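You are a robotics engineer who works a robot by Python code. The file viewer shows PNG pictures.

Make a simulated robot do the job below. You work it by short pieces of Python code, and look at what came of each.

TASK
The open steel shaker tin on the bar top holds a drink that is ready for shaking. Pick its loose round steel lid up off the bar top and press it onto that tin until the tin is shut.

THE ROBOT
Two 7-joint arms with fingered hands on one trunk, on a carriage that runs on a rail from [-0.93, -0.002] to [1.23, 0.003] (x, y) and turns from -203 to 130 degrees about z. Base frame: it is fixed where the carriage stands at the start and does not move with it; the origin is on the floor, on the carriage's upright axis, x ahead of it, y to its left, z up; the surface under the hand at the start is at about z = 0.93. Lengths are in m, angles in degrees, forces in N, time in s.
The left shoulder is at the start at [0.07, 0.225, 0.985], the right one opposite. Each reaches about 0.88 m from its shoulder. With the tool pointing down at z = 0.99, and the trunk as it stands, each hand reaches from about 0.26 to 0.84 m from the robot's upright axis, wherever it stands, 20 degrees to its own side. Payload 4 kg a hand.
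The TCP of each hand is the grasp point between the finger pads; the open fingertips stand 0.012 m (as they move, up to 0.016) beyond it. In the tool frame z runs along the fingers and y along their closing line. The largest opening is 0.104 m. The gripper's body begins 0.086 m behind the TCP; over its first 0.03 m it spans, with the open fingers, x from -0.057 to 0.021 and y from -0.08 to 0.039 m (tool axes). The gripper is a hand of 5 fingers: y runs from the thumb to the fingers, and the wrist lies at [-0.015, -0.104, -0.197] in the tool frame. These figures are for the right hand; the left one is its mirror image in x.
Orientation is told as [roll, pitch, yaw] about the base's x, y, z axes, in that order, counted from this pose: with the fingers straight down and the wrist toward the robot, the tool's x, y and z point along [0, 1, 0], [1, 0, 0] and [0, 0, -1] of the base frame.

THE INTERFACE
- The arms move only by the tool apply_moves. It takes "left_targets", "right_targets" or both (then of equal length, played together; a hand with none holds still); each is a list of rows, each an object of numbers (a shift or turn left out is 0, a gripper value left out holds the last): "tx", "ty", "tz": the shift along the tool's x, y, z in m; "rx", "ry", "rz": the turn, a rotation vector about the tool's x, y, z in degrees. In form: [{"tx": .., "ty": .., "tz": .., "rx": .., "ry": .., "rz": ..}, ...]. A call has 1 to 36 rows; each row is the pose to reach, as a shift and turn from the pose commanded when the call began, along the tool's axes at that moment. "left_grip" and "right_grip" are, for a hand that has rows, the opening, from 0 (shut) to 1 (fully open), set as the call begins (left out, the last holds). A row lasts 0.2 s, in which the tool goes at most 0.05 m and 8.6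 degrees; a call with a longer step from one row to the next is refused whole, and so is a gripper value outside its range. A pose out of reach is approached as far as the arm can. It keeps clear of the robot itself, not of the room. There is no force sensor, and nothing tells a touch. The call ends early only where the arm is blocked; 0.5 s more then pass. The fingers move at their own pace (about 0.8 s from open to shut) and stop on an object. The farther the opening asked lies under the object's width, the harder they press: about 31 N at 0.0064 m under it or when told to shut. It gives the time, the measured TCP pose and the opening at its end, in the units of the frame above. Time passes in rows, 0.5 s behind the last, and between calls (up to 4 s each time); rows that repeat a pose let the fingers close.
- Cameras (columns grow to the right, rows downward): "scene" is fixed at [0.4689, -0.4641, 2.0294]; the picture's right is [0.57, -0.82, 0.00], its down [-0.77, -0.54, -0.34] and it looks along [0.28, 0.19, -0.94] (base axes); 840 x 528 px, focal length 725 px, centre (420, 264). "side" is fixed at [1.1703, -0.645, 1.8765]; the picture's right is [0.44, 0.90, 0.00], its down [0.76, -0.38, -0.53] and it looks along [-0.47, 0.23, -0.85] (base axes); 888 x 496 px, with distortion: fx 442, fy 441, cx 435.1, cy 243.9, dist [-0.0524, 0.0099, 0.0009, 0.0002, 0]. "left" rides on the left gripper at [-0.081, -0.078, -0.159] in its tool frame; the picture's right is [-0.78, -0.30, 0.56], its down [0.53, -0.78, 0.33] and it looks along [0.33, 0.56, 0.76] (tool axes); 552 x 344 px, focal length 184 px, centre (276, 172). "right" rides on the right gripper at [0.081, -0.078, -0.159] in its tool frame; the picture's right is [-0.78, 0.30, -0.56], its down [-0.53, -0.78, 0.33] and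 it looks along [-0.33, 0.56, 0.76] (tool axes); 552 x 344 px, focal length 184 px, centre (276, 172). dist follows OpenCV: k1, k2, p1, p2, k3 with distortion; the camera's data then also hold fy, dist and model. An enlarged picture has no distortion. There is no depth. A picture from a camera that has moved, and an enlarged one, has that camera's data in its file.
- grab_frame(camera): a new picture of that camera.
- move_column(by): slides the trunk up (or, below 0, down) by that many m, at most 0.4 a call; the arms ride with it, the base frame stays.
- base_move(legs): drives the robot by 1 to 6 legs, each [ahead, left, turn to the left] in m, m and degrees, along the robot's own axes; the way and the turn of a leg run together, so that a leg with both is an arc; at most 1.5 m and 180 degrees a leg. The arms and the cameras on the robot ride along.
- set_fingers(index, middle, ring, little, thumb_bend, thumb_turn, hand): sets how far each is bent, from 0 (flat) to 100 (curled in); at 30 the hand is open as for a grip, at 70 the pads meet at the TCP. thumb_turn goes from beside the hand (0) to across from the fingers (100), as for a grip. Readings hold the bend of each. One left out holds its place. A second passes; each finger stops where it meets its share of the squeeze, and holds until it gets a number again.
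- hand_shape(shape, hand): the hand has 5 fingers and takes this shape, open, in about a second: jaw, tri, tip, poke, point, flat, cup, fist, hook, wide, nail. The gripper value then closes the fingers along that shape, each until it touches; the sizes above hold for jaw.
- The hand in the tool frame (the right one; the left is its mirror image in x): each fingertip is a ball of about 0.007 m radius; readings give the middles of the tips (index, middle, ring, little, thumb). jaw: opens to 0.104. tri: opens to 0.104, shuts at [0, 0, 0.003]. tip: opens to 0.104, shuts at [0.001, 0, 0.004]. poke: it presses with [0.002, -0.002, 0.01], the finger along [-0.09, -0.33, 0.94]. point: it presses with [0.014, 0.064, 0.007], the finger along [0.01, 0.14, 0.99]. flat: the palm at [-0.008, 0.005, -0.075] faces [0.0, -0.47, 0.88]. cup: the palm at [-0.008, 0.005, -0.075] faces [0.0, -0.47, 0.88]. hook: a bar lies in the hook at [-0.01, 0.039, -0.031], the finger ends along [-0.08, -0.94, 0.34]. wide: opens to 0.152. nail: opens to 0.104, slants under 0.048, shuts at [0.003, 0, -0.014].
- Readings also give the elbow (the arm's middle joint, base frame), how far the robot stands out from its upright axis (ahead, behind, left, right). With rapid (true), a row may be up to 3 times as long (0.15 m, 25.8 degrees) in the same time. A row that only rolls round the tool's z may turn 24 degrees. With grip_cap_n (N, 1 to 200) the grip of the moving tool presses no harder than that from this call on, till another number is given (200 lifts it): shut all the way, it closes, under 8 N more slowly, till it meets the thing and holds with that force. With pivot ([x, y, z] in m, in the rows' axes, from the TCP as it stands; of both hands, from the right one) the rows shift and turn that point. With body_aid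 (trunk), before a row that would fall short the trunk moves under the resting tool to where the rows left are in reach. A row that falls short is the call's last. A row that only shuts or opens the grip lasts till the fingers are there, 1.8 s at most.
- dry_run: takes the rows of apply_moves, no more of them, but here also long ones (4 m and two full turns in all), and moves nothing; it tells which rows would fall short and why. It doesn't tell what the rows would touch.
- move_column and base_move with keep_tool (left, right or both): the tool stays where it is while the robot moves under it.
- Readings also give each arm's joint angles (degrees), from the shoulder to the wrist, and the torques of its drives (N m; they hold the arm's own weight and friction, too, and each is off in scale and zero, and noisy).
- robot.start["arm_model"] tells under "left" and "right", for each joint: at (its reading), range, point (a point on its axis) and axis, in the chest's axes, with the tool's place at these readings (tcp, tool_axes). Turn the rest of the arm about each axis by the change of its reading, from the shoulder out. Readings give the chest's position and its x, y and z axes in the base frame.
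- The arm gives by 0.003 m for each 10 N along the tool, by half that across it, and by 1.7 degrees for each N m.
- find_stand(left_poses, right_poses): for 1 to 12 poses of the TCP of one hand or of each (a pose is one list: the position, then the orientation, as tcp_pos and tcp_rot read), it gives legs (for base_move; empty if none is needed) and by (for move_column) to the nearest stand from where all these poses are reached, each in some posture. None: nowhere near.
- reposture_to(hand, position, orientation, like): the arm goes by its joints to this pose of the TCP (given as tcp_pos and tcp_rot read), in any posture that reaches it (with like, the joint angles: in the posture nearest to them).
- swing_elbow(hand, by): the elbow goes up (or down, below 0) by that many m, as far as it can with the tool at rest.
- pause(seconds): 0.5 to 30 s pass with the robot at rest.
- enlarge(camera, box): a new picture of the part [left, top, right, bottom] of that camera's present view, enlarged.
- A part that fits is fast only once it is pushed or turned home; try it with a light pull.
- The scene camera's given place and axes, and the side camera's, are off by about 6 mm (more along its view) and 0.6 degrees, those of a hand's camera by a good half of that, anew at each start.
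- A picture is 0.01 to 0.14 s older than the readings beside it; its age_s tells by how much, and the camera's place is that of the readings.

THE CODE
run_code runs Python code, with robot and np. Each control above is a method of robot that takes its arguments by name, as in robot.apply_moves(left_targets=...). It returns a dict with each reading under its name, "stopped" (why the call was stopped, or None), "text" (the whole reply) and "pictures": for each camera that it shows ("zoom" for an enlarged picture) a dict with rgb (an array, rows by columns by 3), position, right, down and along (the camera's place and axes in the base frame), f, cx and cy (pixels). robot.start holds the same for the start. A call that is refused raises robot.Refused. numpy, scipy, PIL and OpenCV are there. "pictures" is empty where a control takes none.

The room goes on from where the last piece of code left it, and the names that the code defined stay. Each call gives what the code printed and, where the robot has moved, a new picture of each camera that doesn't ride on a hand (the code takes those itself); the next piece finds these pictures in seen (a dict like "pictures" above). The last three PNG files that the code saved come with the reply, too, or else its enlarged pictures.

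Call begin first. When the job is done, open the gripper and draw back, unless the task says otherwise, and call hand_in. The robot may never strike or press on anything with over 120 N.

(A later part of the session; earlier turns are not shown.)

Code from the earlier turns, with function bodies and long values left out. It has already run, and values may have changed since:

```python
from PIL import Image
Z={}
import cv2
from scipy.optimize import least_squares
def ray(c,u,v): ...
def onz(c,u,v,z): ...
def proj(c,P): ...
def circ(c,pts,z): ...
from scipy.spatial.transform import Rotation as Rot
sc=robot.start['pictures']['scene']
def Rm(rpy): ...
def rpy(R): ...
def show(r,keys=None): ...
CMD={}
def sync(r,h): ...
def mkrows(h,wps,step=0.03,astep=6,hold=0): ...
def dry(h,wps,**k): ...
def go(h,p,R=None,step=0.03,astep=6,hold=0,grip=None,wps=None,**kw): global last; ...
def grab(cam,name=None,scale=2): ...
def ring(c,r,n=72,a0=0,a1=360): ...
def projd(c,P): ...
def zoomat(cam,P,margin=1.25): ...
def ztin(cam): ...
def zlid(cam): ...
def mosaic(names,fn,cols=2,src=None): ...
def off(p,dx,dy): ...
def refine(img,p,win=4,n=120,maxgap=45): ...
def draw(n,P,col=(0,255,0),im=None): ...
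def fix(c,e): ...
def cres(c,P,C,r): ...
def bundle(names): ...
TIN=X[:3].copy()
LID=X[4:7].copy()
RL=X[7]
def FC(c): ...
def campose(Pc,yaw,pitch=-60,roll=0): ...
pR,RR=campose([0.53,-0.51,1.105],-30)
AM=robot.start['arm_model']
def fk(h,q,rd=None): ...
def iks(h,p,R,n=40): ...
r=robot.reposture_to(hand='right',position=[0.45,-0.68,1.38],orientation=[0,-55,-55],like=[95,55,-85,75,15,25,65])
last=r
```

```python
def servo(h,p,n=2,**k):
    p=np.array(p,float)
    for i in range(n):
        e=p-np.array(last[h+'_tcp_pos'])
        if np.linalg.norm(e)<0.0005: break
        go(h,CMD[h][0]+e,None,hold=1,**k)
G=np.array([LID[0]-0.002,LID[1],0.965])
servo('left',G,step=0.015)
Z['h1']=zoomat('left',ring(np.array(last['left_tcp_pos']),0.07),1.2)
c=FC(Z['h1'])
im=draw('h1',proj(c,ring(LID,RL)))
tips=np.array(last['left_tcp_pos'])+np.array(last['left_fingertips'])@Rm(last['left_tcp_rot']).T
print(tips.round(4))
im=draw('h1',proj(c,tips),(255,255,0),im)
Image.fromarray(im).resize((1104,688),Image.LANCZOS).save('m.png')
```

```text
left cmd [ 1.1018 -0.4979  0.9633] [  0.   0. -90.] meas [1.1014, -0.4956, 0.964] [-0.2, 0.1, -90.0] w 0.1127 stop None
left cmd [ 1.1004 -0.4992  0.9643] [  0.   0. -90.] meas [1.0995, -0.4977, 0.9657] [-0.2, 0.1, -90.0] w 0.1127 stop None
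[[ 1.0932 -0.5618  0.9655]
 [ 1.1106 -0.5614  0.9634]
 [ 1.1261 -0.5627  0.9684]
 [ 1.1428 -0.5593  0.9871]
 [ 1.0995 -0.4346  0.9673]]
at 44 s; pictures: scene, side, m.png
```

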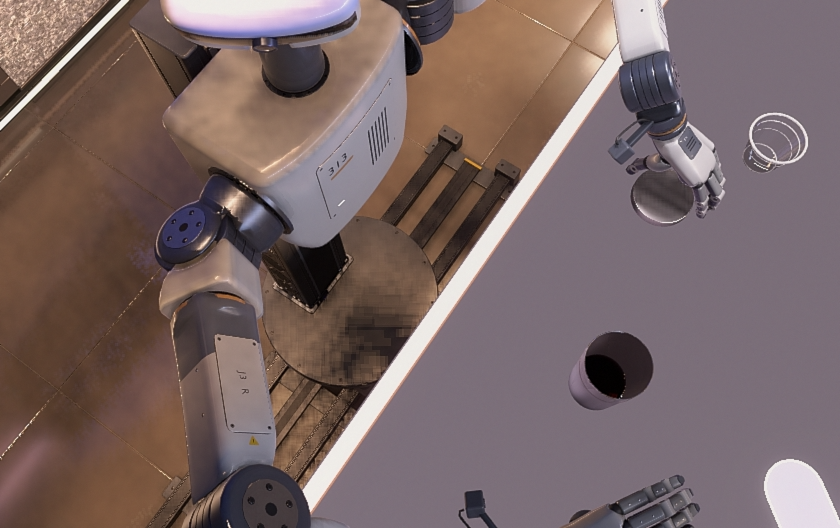

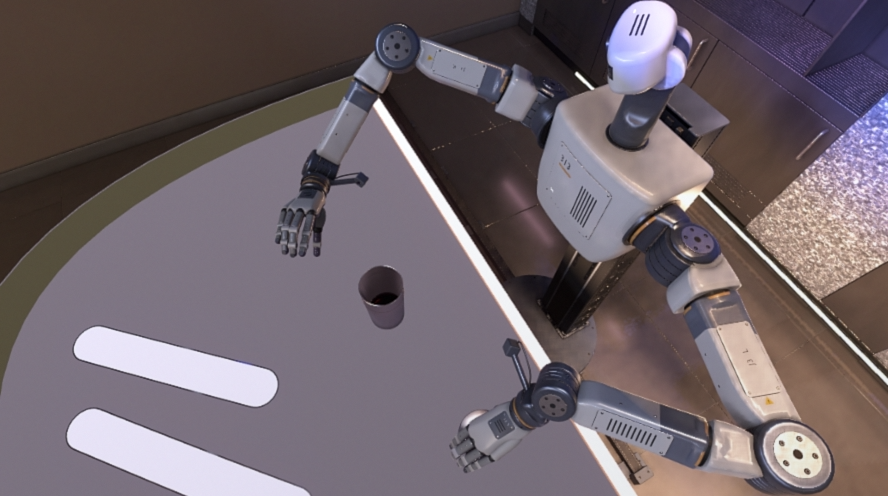

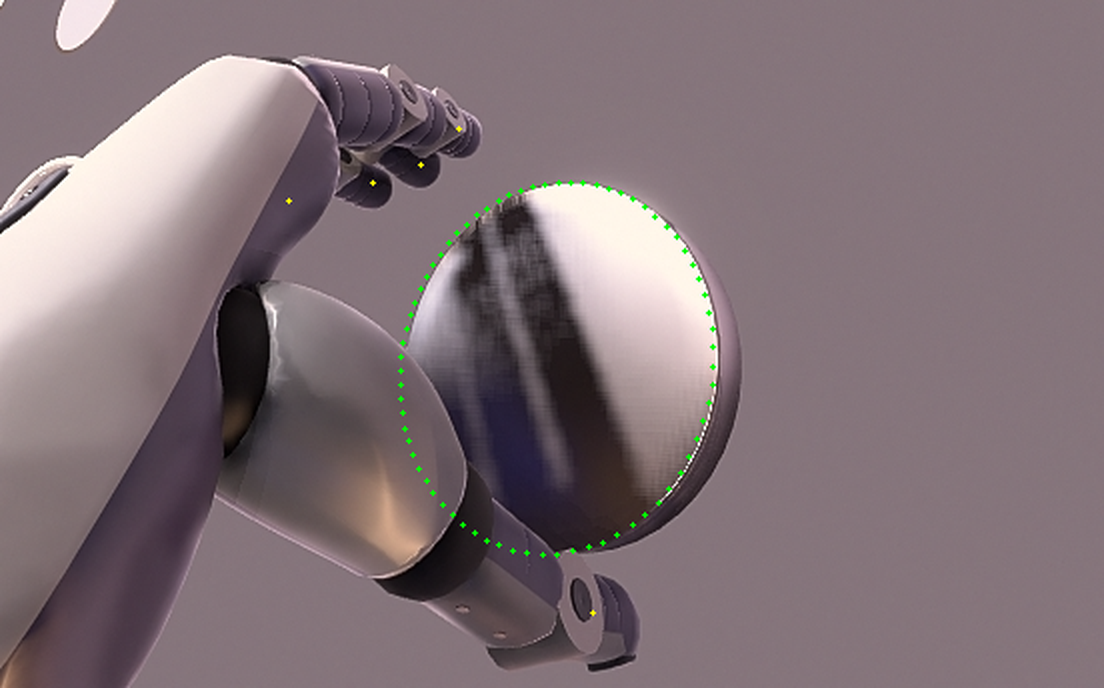

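```python
p=CMD['left'][0].copy(); p[0]-=0.0003
for z in [0.950,0.946,0.944,0.942,0.940,0.938,0.9365]:
    p[2]=z; r=go('left',p,None,step=0.006,hold=1)
    d=r['left_tcp_pos'][2]-z
    print('   dz',round(d,4),r['left_joint torques'],r['left_bend'])
    if z==0.946: d0=d
    if z<0.946 and d-d0>0.0009: break
```

```text
left cmd [ 1.1001 -0.4992  0.95  ] [  0.   0. -90.] meas [1.0991, -0.4975, 0.9525] [-0.2, 0.1, -90.0] w 0.1127 stop None
   dz 0.0025 [10.11, -0.32, 9.08, -0.16, -0.57, -0.34, 0.03] [28.0, 27.0, 27.0, 24.0, 38.0, 97.0]
left cmd [ 1.1001 -0.4992  0.946 ] [  0.   0. -90.] meas [1.0988, -0.497, 0.9472] [-0.2, 0.1, -90.0] w 0.1127 stop None
   dz 0.0012 [11.21, -0.52, 9.34, -0.86, -0.42, -0.38, -0.06] [28.0, 27.0, 27.0, 24.0, 38.0, 97.0]
left cmd [ 1.1001 -0.4992  0.944 ] [  0.   0. -90.] meas [1.1, -0.4973, 0.9465] [-0.2, 0.1, -90.0] w 0.1127 stop None
   dz 0.0025 [10.22, -0.37, 8.87, -0.64, -0.57, -0.5, 0.02] [28.0, 27.0, 27.0, 24.0, 38.0, 97.0]
at 46 s; pictures: scene, side
```

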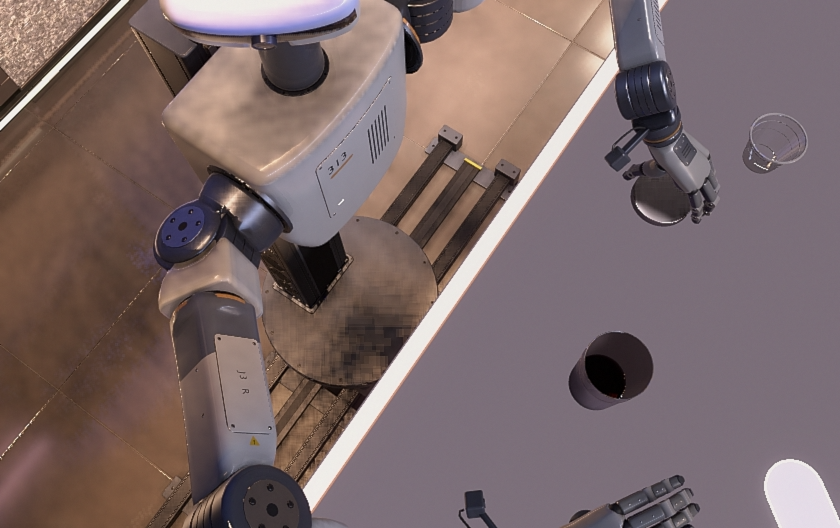

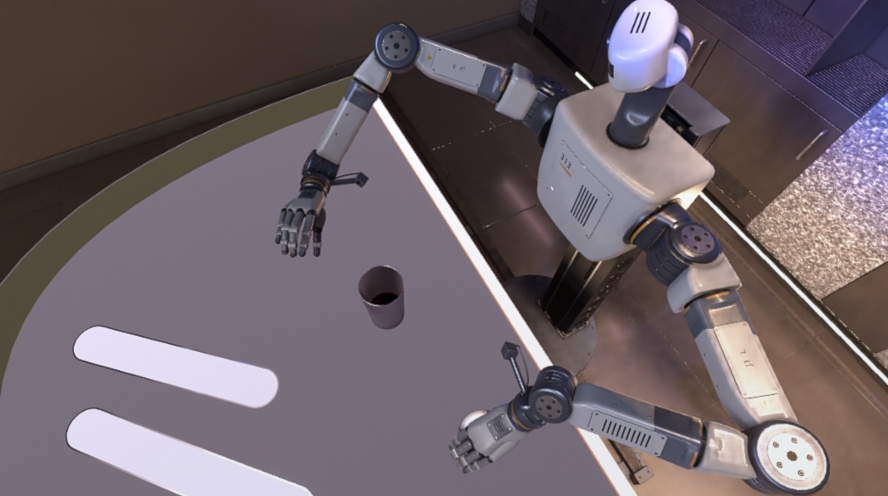

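```python
for z in [0.942,0.940,0.938,0.936,0.934]:
    p[2]=z; r=go('left',p,None,step=0.006,hold=1)
    d=r['left_tcp_pos'][2]-z
    print('   dz',round(d,4),r['left_joint torques'],r['left_bend'])
    if d>0.0037 or r['left_joint torques'][0]<8.8: break
Z['h2']=zoomat('left',ring(np.array(last['left_tcp_pos']),0.07),1.2)
Image.fromarray(Z['h2']['rgb']).resize((1104,688),Image.LANCZOS).save('m.png')
```

```text
left cmd [ 1.1001 -0.4992  0.942 ] [  0.   0. -90.] meas [1.0989, -0.4983, 0.944] [-0.2, 0.1, -90.0] w 0.1127 stop None
   dz 0.002 [10.32, -0.41, 9.05, -0.78, -0.53, -0.45, -0.03] [28.0, 27.0, 27.0, 24.0, 38.0, 97.0]
left cmd [ 1.1001 -0.4992  0.94  ] [  0.   0. -90.] meas [1.0999, -0.4987, 0.9427] [-0.2, 0.1, -90.0] w 0.1127 stop None
   dz 0.0027 [10.3, -0.54, 9.13, -0.71, -0.41, -0.5, -0.07] [28.0, 27.0, 27.0, 24.0, 38.0, 97.0]
left cmd [ 1.1001 -0.4992  0.938 ] [  0.   0. -90.] meas [1.0992, -0.4982, 0.94] [-0.2, 0.1, -90.0] w 0.1127 stop None
   dz 0.002 [10.28, -0.22, 9.01, -0.36, -0.6, -0.4, 0.0] [28.0, 27.0, 27.0, 24.0, 38.0, 97.0]
left cmd [ 1.1001 -0.4992  0.936 ] [  0.   0. -90.] meas [1.0984, -0.4983, 0.9386] [-0.2, 0.0, -90.0] w 0.1128 stop None
   dz 0.0026 [9.95, 0.26, 8.47, -0.25, -0.47, -0.44, 0.0] [28.0, 27.0, 27.0, 24.0, 38.0, 97.0]
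left cmd [ 1.1001 -0.4992  0.934 ] [  0.   0. -90.] meas [1.099, -0.4965, 0.9374] [-0.1, -0.4, -89.9] w 0.113 stop None
   dz 0.0034 [8.62, 0.72, 7.44, -0.63, -0.17, -0.16, 0.01] [28.0, 27.0, 27.0, 24.0, 38.0, 97.0]
at 49 s; pictures: scene, side, m.png
```

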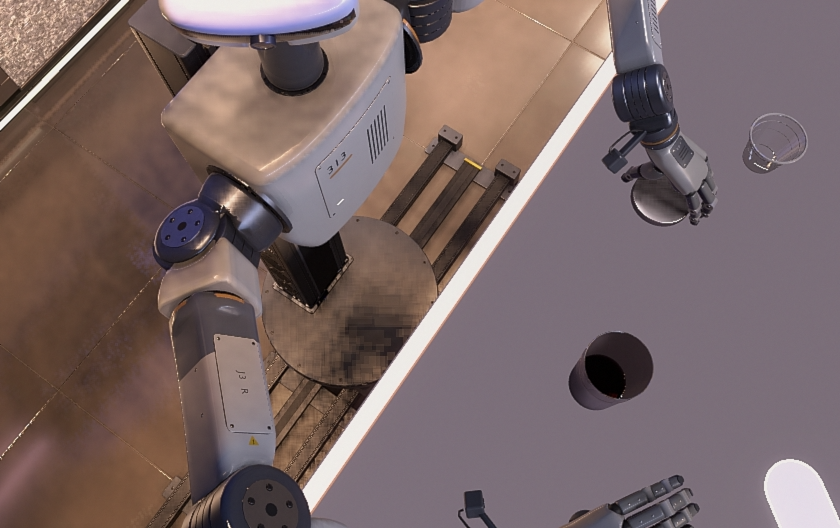

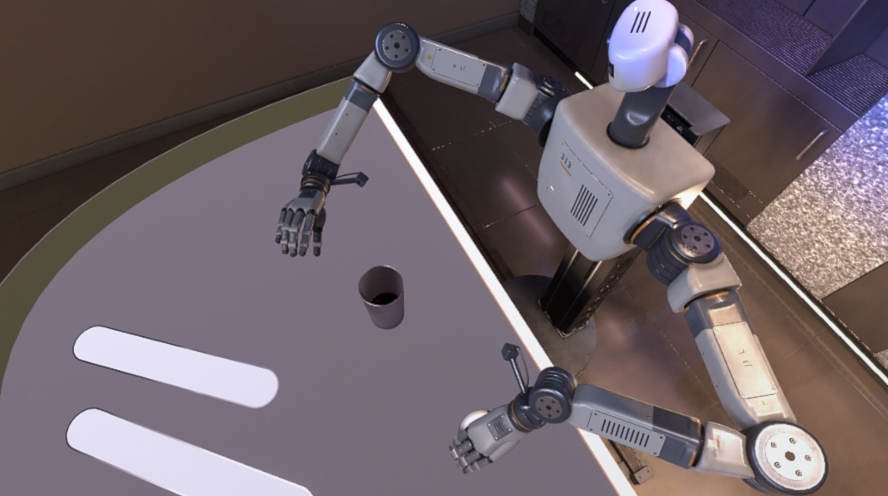

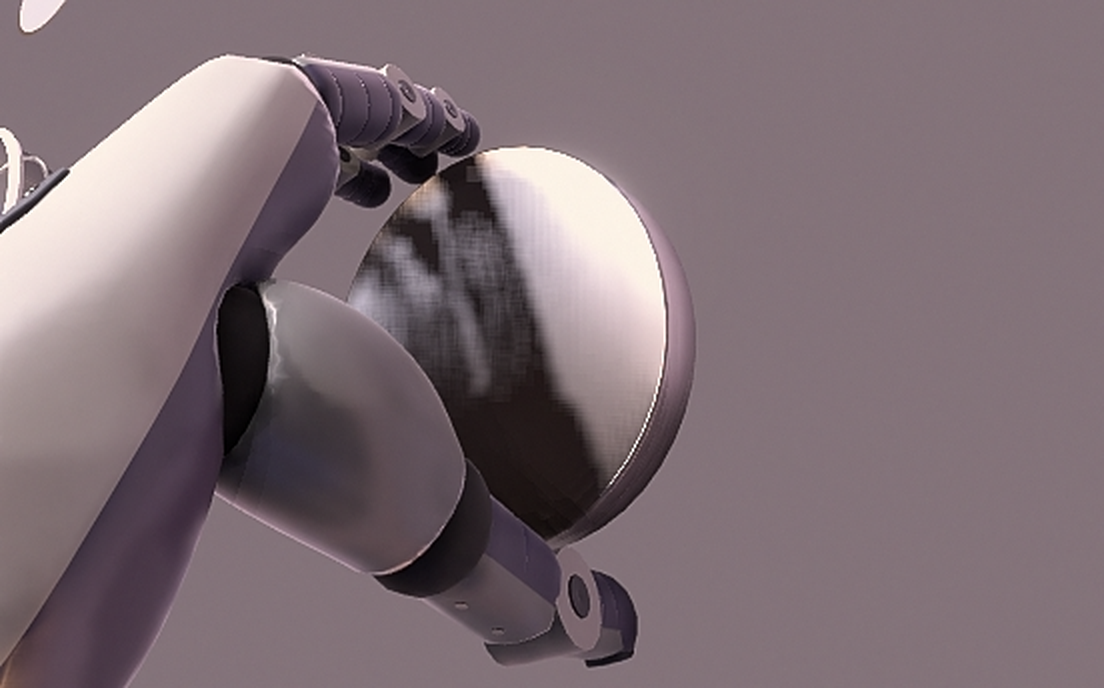

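```python
p=np.array([1.1008,-0.4985,0.9412])
go('left',p,None,step=0.006,hold=1)
go('left',p,None,hold=2,grip=0.68)
r=go('left',p,None,hold=5,grip=0.55,grip_cap_n=20)
print(r['left_fingertips'],r['left_bend'],r['left_joint torques'])
Z['h3']=zoomat('left',ring(np.array(last['left_tcp_pos']),0.07),1.2)
Image.fromarray(Z['h3']['rgb']).resize((1104,688),Image.LANCZOS).save('m.png')
Z['s3']=zoomat('scene',ring(LID,0.07),1.1); Image.fromarray(Z['s3']['rgb']).save('s.png')
```

```text
left cmd [ 1.1008 -0.4985  0.9412] [  0.   0. -90.] meas [1.1012, -0.4951, 0.9436] [-0.1, 0.0, -89.8] w 0.1119 stop None
left cmd [ 1.1008 -0.4985  0.9412] [  0.   0. -90.] meas [1.0993, -0.4968, 0.9422] [-0.1, 0.0, -89.9] w 0.0979 stop None
left cmd [ 1.1008 -0.4985  0.9412] [  0.   0. -90.] meas [1.0991, -0.4969, 0.9422] [-0.1, 0.0, -89.9] w 0.0896 stop None
[[-0.0065, 0.0527, 0.003], [0.0111, 0.0536, 0.0043], [0.0277, 0.049, -0.0004], [0.0428, 0.0485, -0.014], [-0.0001, -0.0532, 0.0031]] [35.0, 34.0, 39.0, 40.0, 37.0, 98.0] [10.24, 0.67, 9.07, -0.5, -0.54, -0.44, -0.04]
at 53 s; pictures: scene, side, m.png, s.png
```

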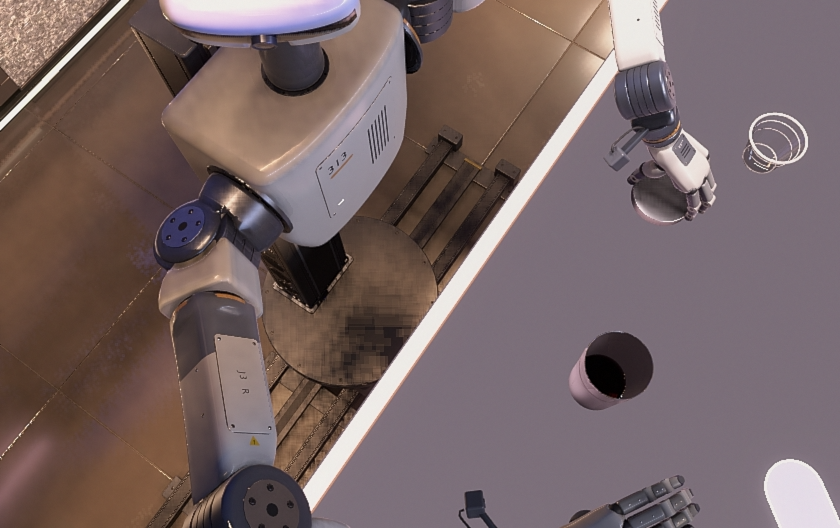

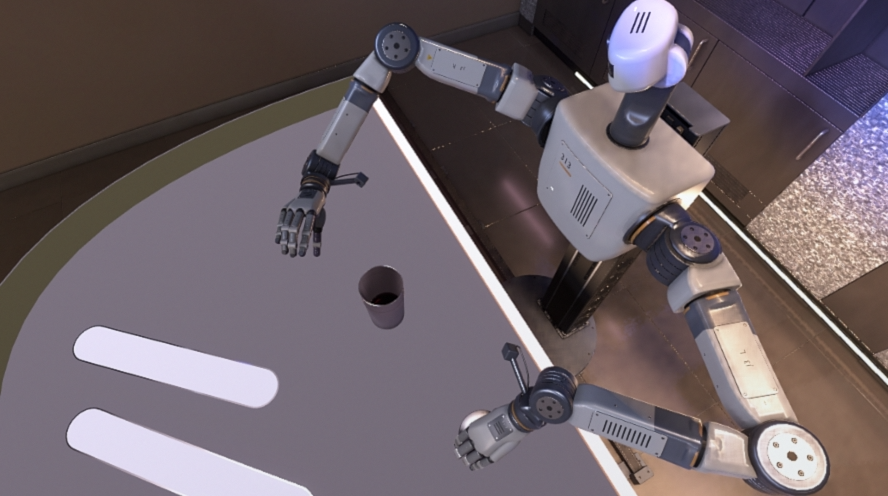

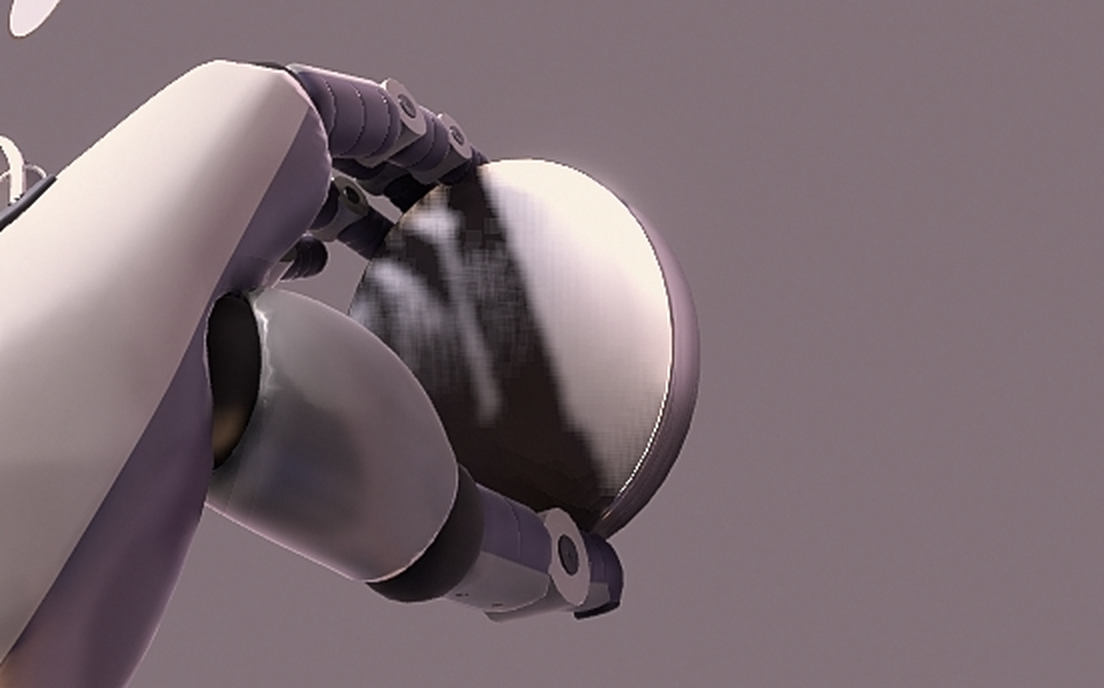

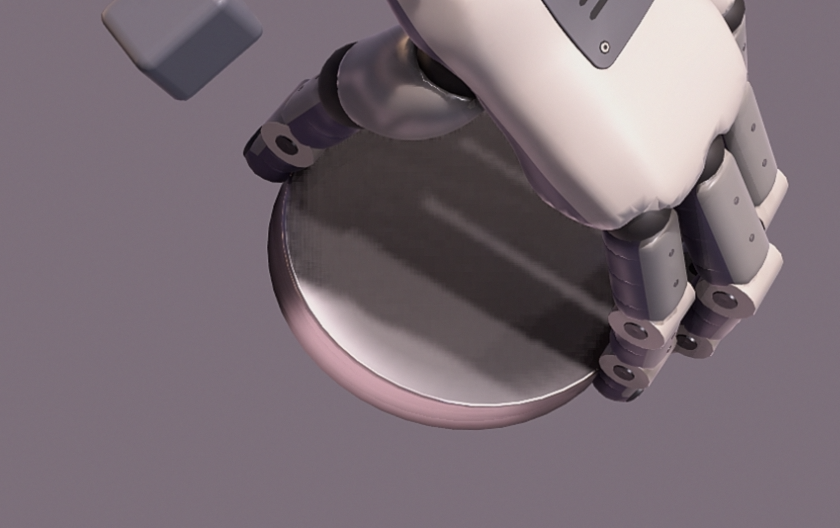

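```python
r=go('left',p+[0,0,0.025],None,step=0.005,hold=2)
print(r['left_fingertips'],r['left_bend'])
BOXL=[170,135,385,305]
def zl():
    z=robot.enlarge(camera='left',box=BOXL)['pictures']['zoom']; z['cam']='left'; z['tp']=np.array(last['left_tcp_pos']); z['tR']=Rm(last['left_tcp_rot']); return z
Z['h4']=zoomat('left',ring(np.array(last['left_tcp_pos']),0.07),1.2)
Image.fromarray(Z['h4']['rgb']).resize((1104,688),Image.LANCZOS).save('m.png')
Z['s4']=zoomat('scene',ring(LID+[0,0,0.025],0.07),1.1); Image.fromarray(Z['s4']['rgb']).save('s.png')
```

```text
left cmd [ 1.1008 -0.4985  0.9662] [  0.   0. -90.] meas [1.0999, -0.497, 0.9684] [-0.1, 0.0, -89.9] w 0.0894 stop None
[[-0.0065, 0.0527, 0.003], [0.0111, 0.0536, 0.0043], [0.028, 0.0491, 0.0], [0.0428, 0.0485, -0.014], [-0.0001, -0.0532, 0.0031]] [35.0, 34.0, 38.0, 40.0, 37.0, 98.0]
at 54 s; pictures: scene, side, m.png, s.png
```

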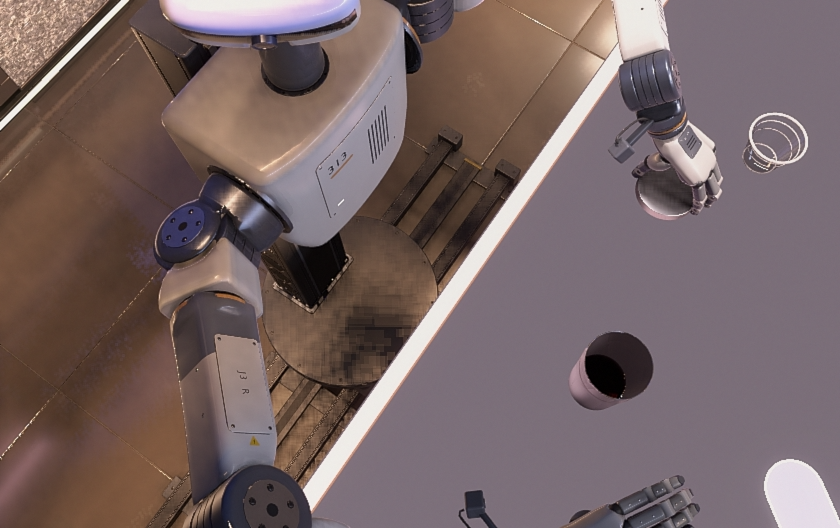

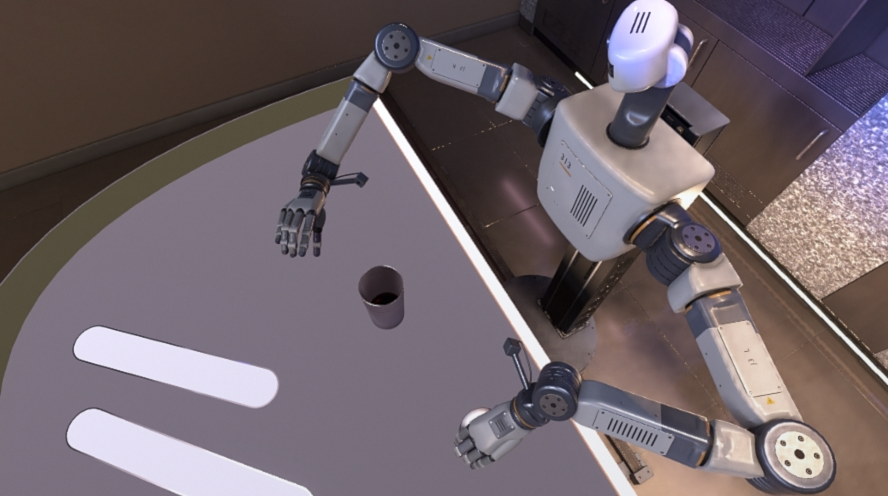

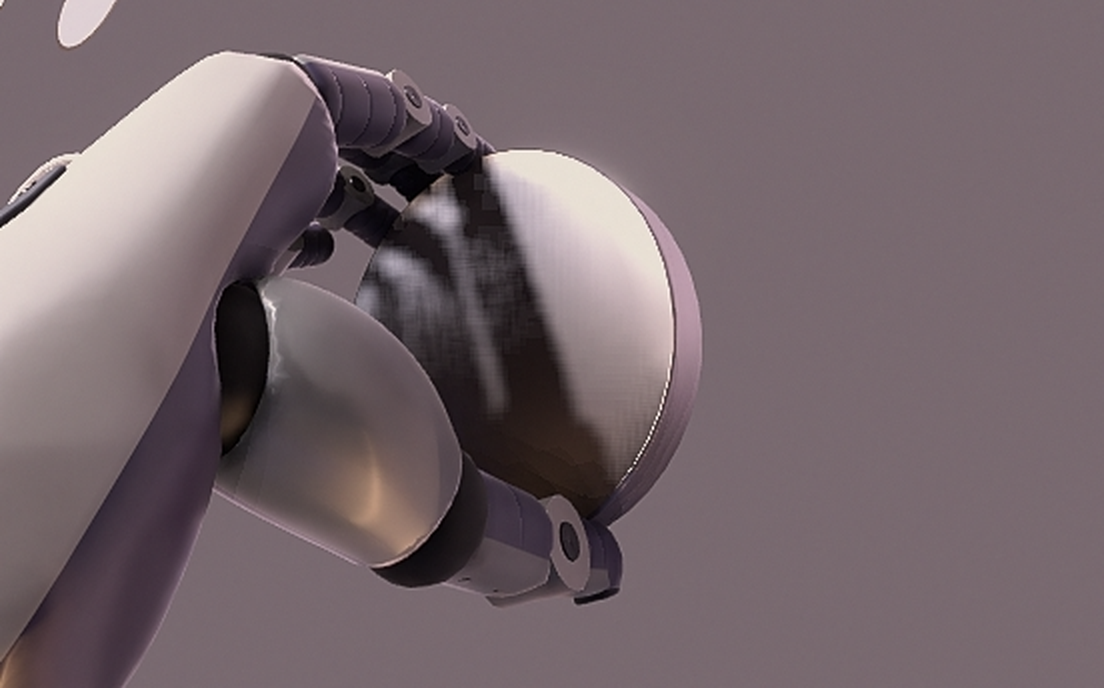

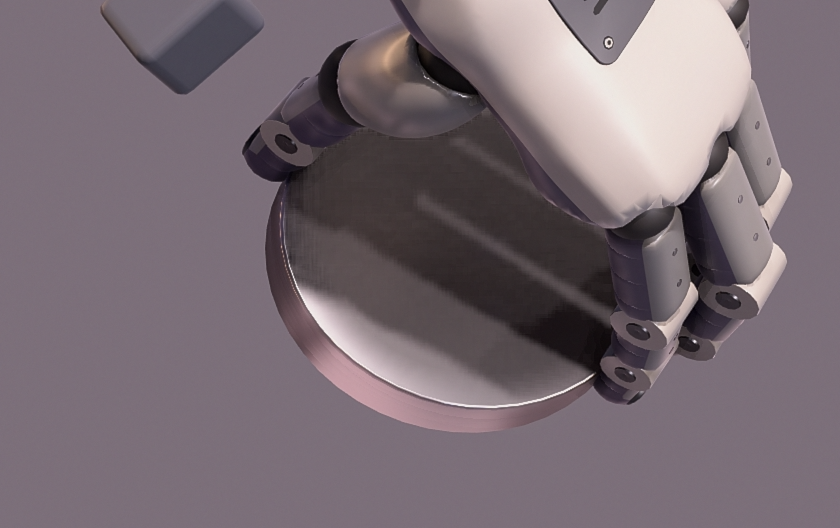

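```python
r=go('left',None,wps=[([1.10,-0.4985,1.15],None),([TIN[0]-0.001,TIN[1]-0.001,1.15],None)],step=0.02,hold=1)
r=go('left',[TIN[0]-0.001,TIN[1]-0.001,1.123],None,step=0.01,hold=2)
print(r['left_fingertips'],r['left_bend'],r['left_joint angles'],r['left_joint torques'])
def upright(c,P,f=1800,W=1000,H=600):
    a=P-c['position']; a/=np.linalg.norm(a); rt=np.cross(a,[0,0,1.]); rt/=np.linalg.norm(rt); dn=np.cross(a,rt)
    v=dict(position=c['position'],along=a,right=rt,down=dn,f=f,cx=W/2,cy=H/2)
    uu,vv=np.meshgrid(np.arange(W),np.arange(H))
    D=a+((uu-W/2)/f)[...,None]*rt+((vv-H/2)/f)[...,None]*dn
    uv=proj(c,c['position']+D.reshape(-1,3)).reshape(H,W,2).astype(np.float32)
    v['rgb']=cv2.remap(c['rgb'],uv[...,0],uv[...,1],cv2.INTER_CUBIC); return v
def look(tag,zl_=None):
    tp=np.array(last['left_tcp_pos'])
    P=np.vstack([ring(TIN-[0,0,0.035],0.05),ring(np.r_[TIN[:2],max(tp[2]+0.008,TIN[2]+0.01)],0.058)])
    for cam in ['scene','side','right','left']:
        Z[tag+cam]=zoomat(cam,P,1.15)
    Z[tag+'up']=upright(FC(Z[tag+'right']),TIN+[0,0,0.005])
    Image.fromarray(Z[tag+'up']['rgb']).save('u.png')
    mosaic([tag+'scene',tag+'side'],'s.png',cols=1)
    Image.fromarray(Z[tag+'left']['rgb']).resize((1104,688),Image.LANCZOS).save('m.png')
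look('a')
```

```text
left cmd [ 0.7726 -0.5621  1.15  ] [  0.   0. -90.] meas [0.7724, -0.5621, 1.1503] [-0.1, 0.0, -89.8] w 0.0819 stop None
left cmd [ 0.7726 -0.5621  1.123 ] [  0.   0. -90.] meas [0.7717, -0.5622, 1.124] [-0.1, 0.0, -89.8] w 0.0819 stop None
[[-0.0065, 0.0482, 0.0046], [0.0109, 0.0494, 0.0039], [0.0275, 0.0487, -0.0001], [0.0426, 0.0508, -0.0142], [0.0008, -0.0495, 0.0027]] [38.0, 38.0, 38.0, 39.0, 39.0, 98.0] [109.8, 15.4, -93.9, 95.9, -107.3, 83.2, -98.3] [16.89, 1.11, 9.04, -3.17, -0.71, -0.13, 0.01]
at 61 s; pictures: scene, side, u.png, s.png, m.png
```

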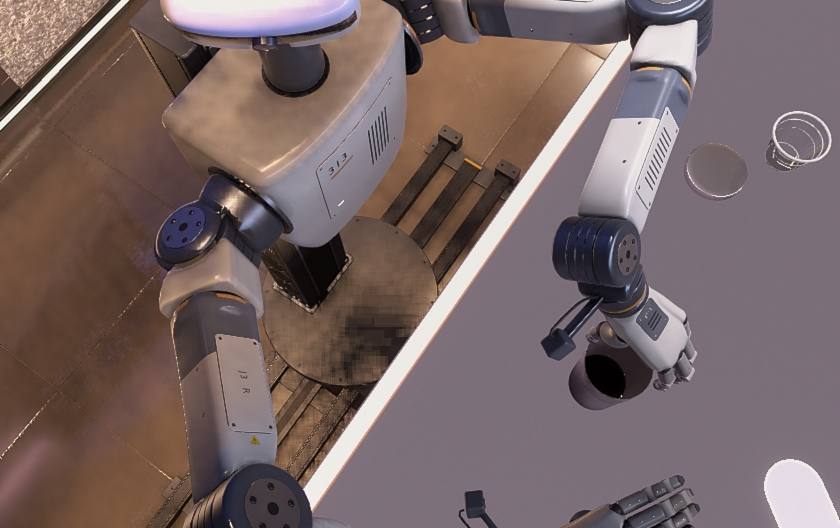

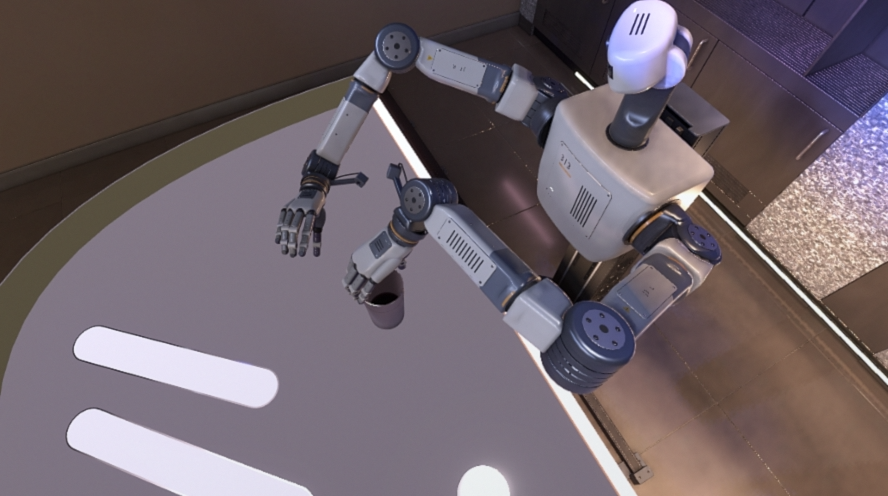

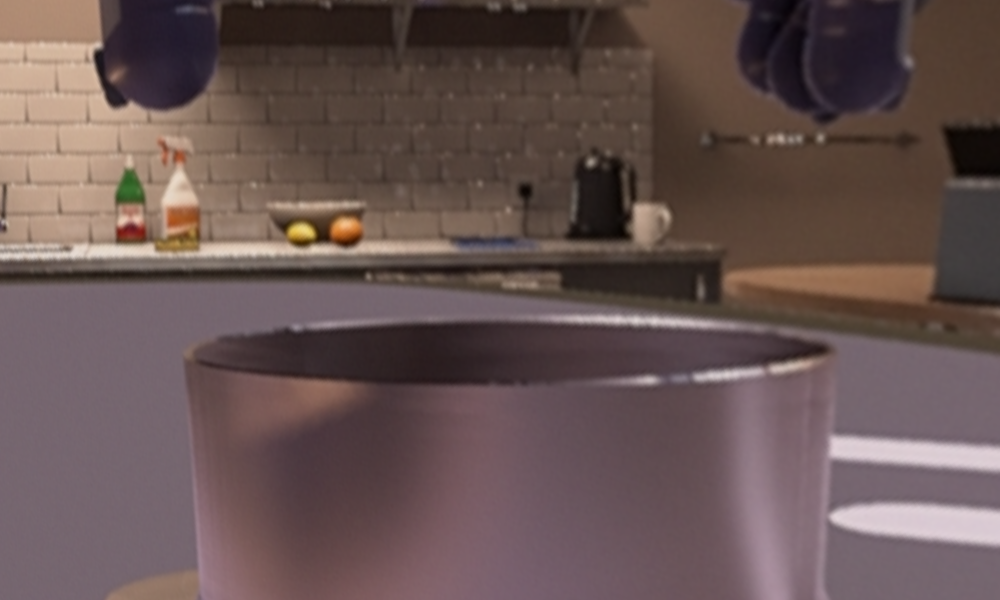

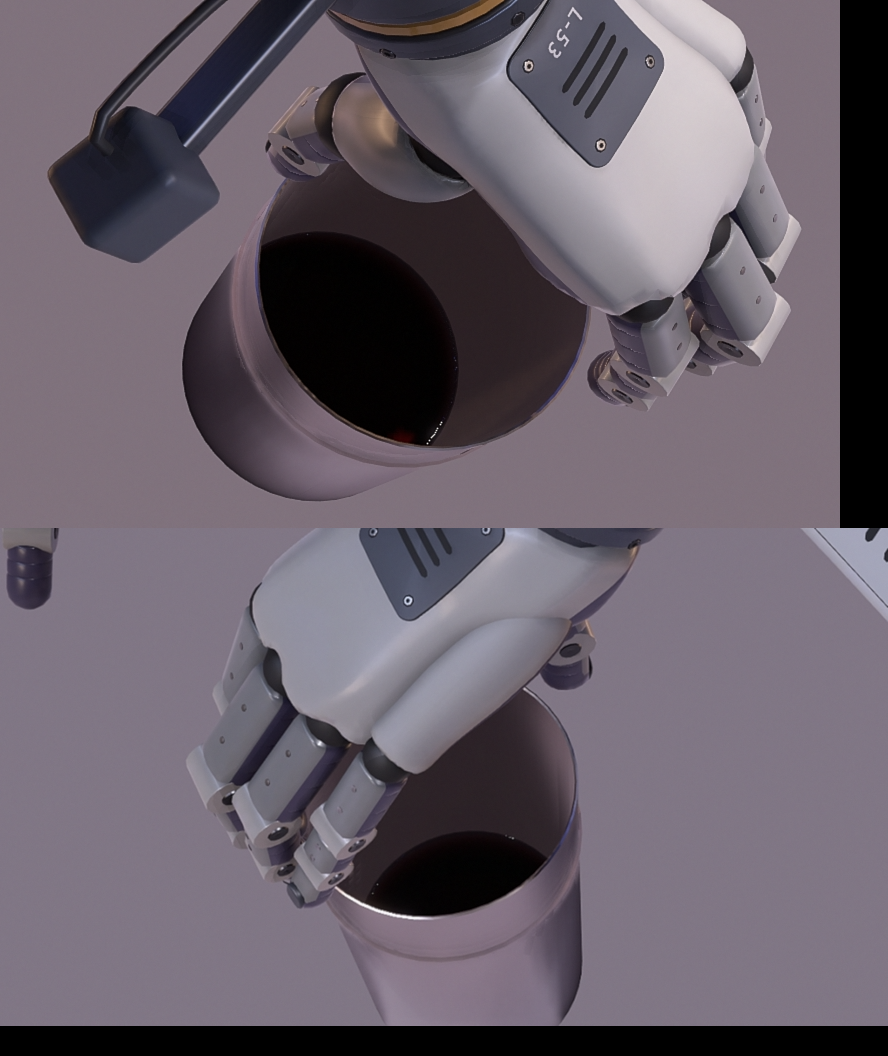

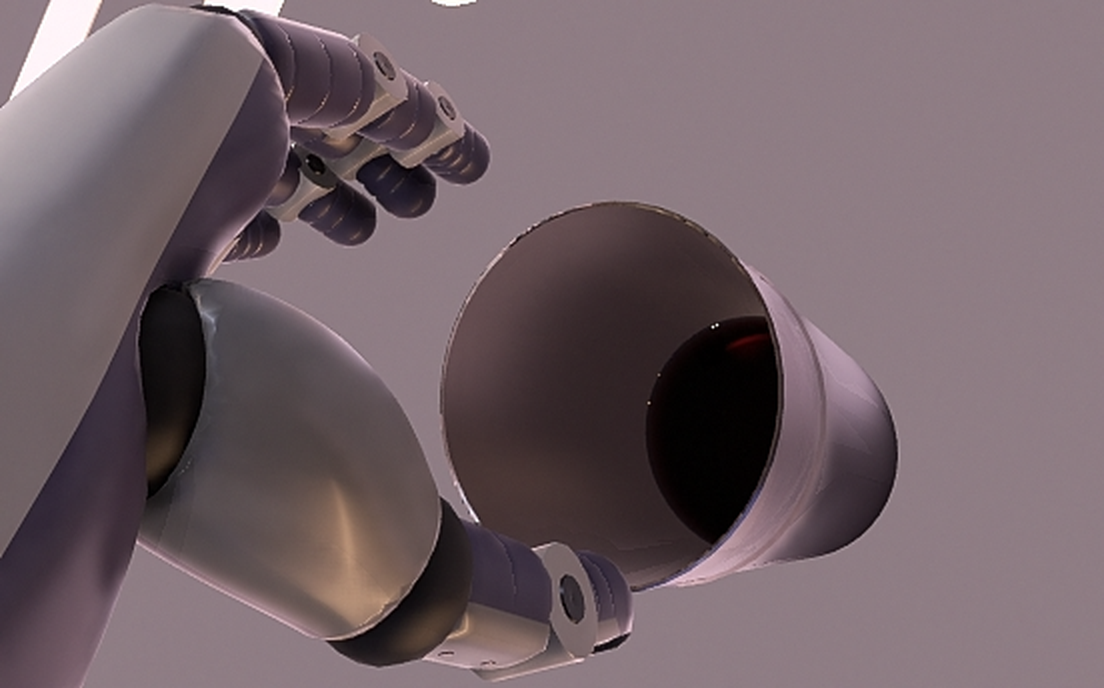

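```python
go('left',[0.80,-0.52,1.22],None,hold=1)
z=robot.enlarge(camera='scene',box=[670,95,840,210])['pictures']['zoom']; z['cam']='scene'; Z['drop']=z
Image.fromarray(z['rgb']).save('s.png')
c=FC({**sc,'cam':'scene'})
print('glass base before/after',onz(c,761,160,0.93),onz(c,784,157,0.93),'lid',onz(c,716,169,0.9474))
def retarget(c,ref):
    s=ref['f']/c['f']; M=np.array([[s,0,ref['cx']-s*c['cx']],[0,s,ref['cy']-s*c['cy']]])
    return cv2.warpAffine(c['rgb'],M,(552,344),flags=cv2.INTER_CUBIC)
a=retarget(Z['h3'],Z['h4']); b=Z['h4']['rgb']
ga=cv2.cvtColor(a,cv2.COLOR_RGB2GRAY); gb=cv2.cvtColor(b,cv2.COLOR_RGB2GRAY)
Image.fromarray(np.stack([ga,gb,gb],2)[40:330,130:400]).resize((1080,1160),Image.LANCZOS).save('m.png')
```

```text
left cmd [ 0.8  -0.52  1.22] [  0.   0. -90.] meas [0.7969, -0.5204, 1.2221] [-0.1, 0.0, -89.9] w 0.0819 stop None
glass base before/after [ 1.26214722 -0.60158734  0.93      ] [ 1.28915777 -0.63091785  0.93      ] lid [ 1.19260368 -0.54574282  0.9474    ]
at 63 s; pictures: scene, side, s.png, m.png
```

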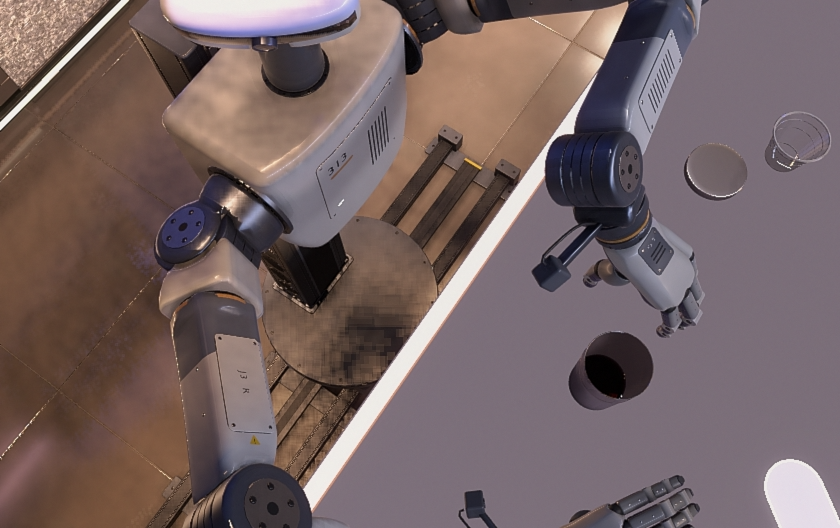

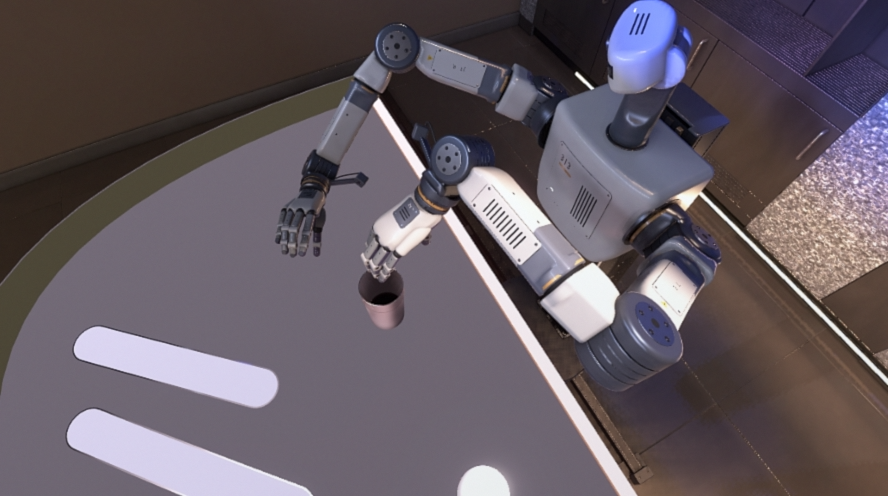

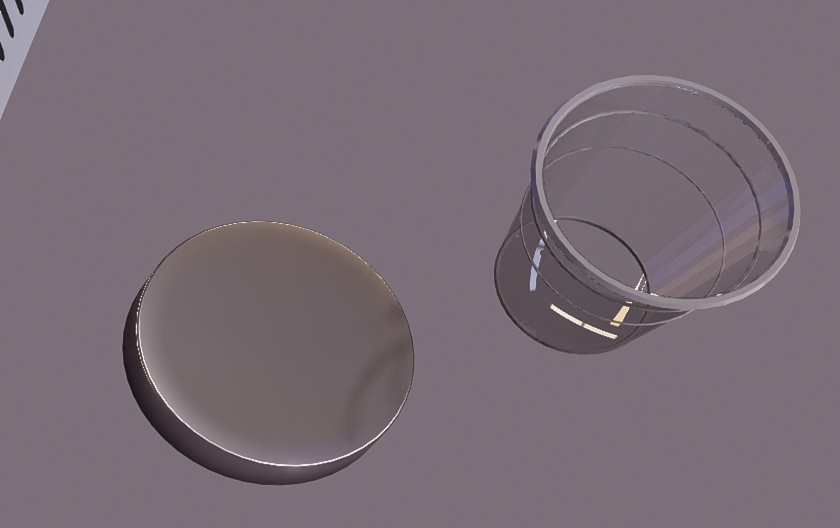

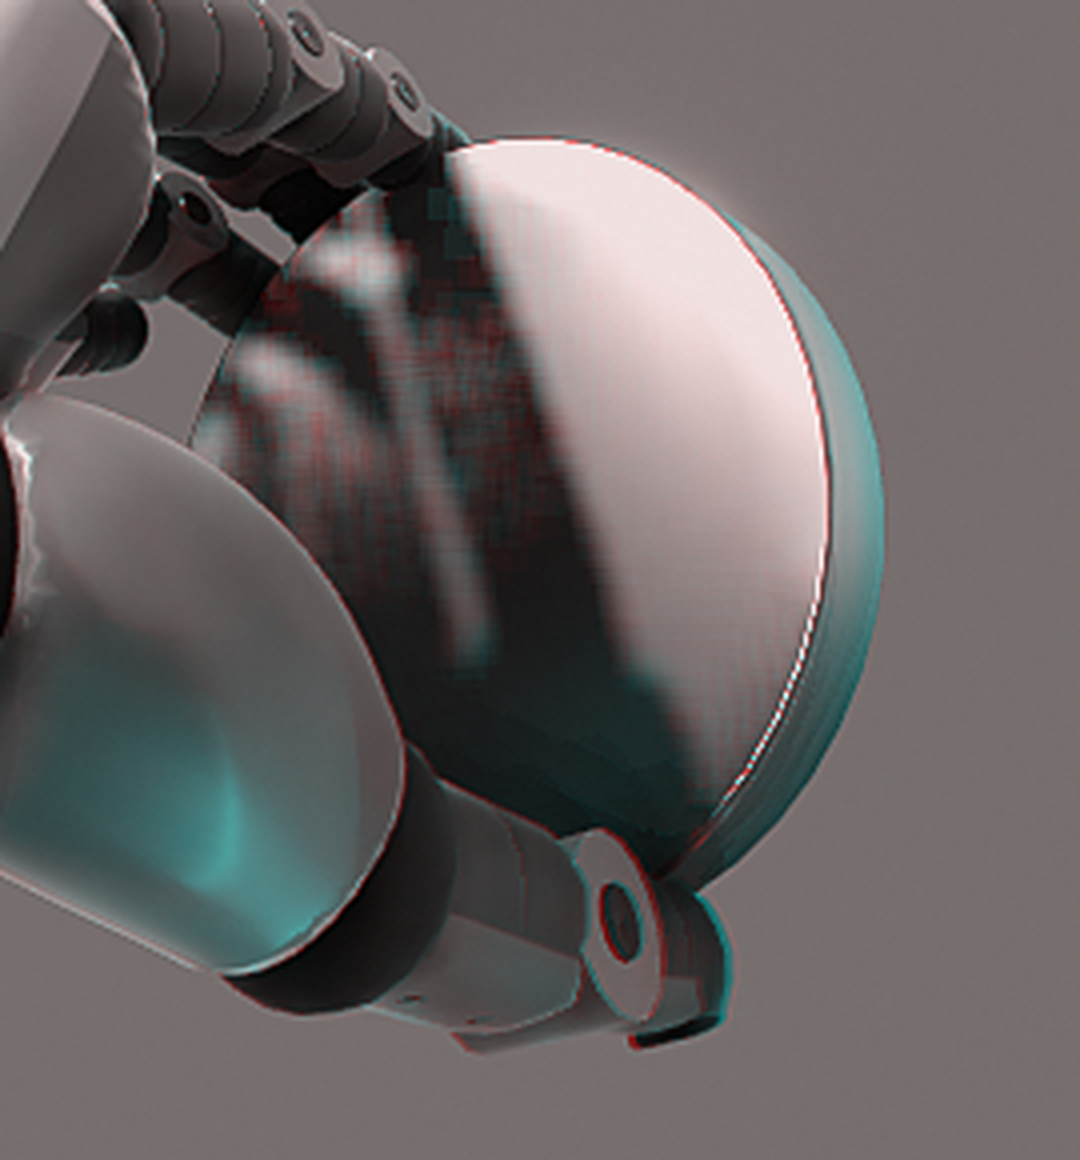

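```python
pl=[(262,221),(414,358),(293,466),(138,326),(160,265),(210,229),(340,243),(395,300),(390,425),(345,457),(215,442),(160,387)]
ep=refine(Z['drop']['rgb'],pl)
c=FC(Z['drop']); LID2=np.r_[circ(c,ep,0.9474)[0][:2],0.9474]; print(circ(c,ep,0.9474))
base=[(495,275),(510,318),(550,346),(595,354),(565,216),(620,235),(648,285)]
rim=[(650,75),(801,215),(693,309),(531,155),(560,100),(740,108),(780,280),(590,270)]
cb=circ(c,base,0.93); print('cup base',cb)
for z in [1.0,1.02,1.03,1.04,1.05]: print(z,circ(c,rim,z))
now=robot.grab_frame(camera='scene')['pictures']['scene']
A=Image.fromarray(sc['rgb'][100:190,730:840]).resize((880,720),Image.BICUBIC); B=Image.fromarray(now['rgb'][100:190,730:840]).resize((880,720),Image.BICUBIC)
mosaic([np.array(A),np.array(B)],'m.png')
```

```text
(array([ 1.19279061, -0.54728762,  0.04892268]), np.float64(0.0006044527079112211))
cup base (array([ 1.28718238, -0.62761785,  0.02830682]), np.float64(0.0007358635253836947))
1.0 (array([ 1.28692007, -0.6280381 ,  0.04613673]), np.float64(0.0018567377003748387))
1.02 (array([ 1.27101453, -0.62480375,  0.04523828]), np.float64(0.0018205801531673421))
1.03 (array([ 1.26306177, -0.62318658,  0.04478905]), np.float64(0.0018025013792753244))
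1.04 (array([ 1.255109  , -0.6215694 ,  0.04433983]), np.float64(0.001784422605732111))
1.05 (array([ 1.24715623, -0.61995223,  0.0438906 ]), np.float64(0.0017663438319680397))
at 63 s; pictures: m.png
```

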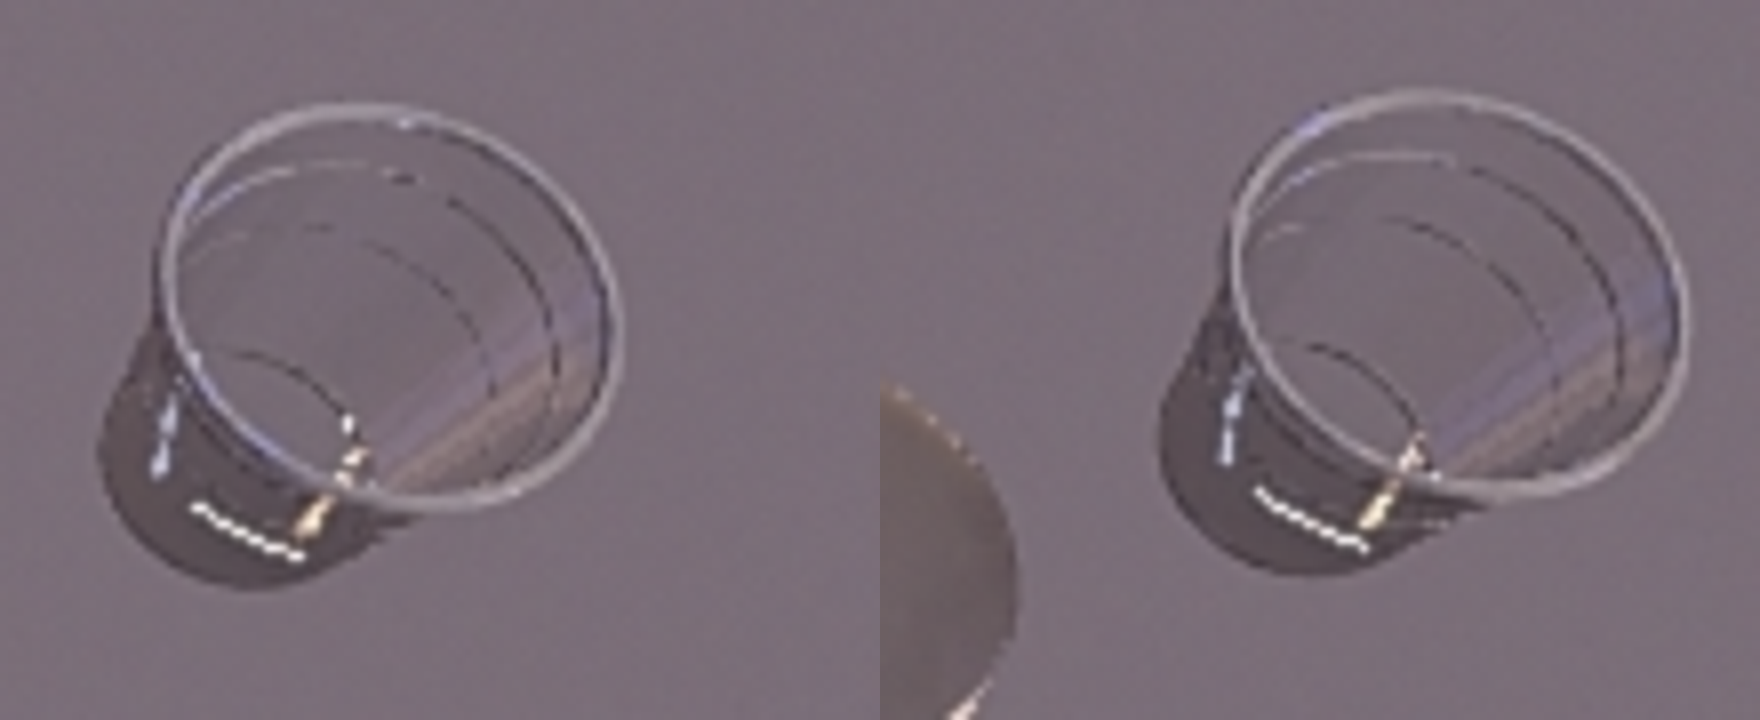

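```python
CUP0=onz(FC({**sc,'cam':'scene'}),778.75,138.4,1.0); CUP1=onz(FC({**sc,'cam':'scene'}),802.5,136.75,1.0); print(CUP0,CUP1,np.linalg.norm(CUP1-CUP0))
D=LID2+[-0.015,0.012,0]
dry('left',[([D[0],D[1],1.12],[0,0,-130]),([D[0],D[1],0.955],None),([1.0,-0.49,0.955],None)],step=0.04)
r=go('left',None,wps=[([D[0],D[1],1.12],[0,0,-130]),([D[0],D[1],1.03],None)],step=0.03,hold=1,grip=0.2)
print(r['left_fingertips'],r['left_bend'],r['left_joint torques'],r['left_elbow'])
grab('left','l')
```

```text
[ 1.26254949 -0.59893793  1.        ] [ 1.28661199 -0.62872353  1.        ] 0.03829081212264935
left hand would fall short: row 8, 9, 10, 11, 12, 13, 14, 15, 16, 17, 18 (row 8: joint 7 at its end (1 is at the shoulder); short by 0.006 m and 1.0 degrees; another posture of the arm reaches the last pose; with body_aid the robot looks for a place from which the rows are in reach)
left fingertips at the last pose, as now bent (base frame): [[0.964, -0.522, 0.953], [0.976, -0.533, 0.953], [0.988, -0.544, 0.957], [1.0, -0.555, 0.972], [1.03, -0.451, 0.954]]
left cmd [ 1.1778 -0.5353  1.03  ] [   0.    0. -130.] meas [1.0953, -0.5315, 1.1427] [-0.1, 0.1, -121.3] w 0.0306 stop None
[[-0.0067, 0.0223, 0.0034], [0.0109, 0.023, 0.004], [0.0288, 0.0235, 0.0002], [0.0431, 0.0251, -0.0123], [0.0001, -0.0235, 0.0031]] [58.0, 58.0, 58.0, 58.0, 58.0, 100.0] [12.86, 0.38, 9.02, -1.79, -0.01, -0.8, -0.02] [1.3288, -0.2145, 1.1976]
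at 67 s; pictures: scene, side, l.png
```

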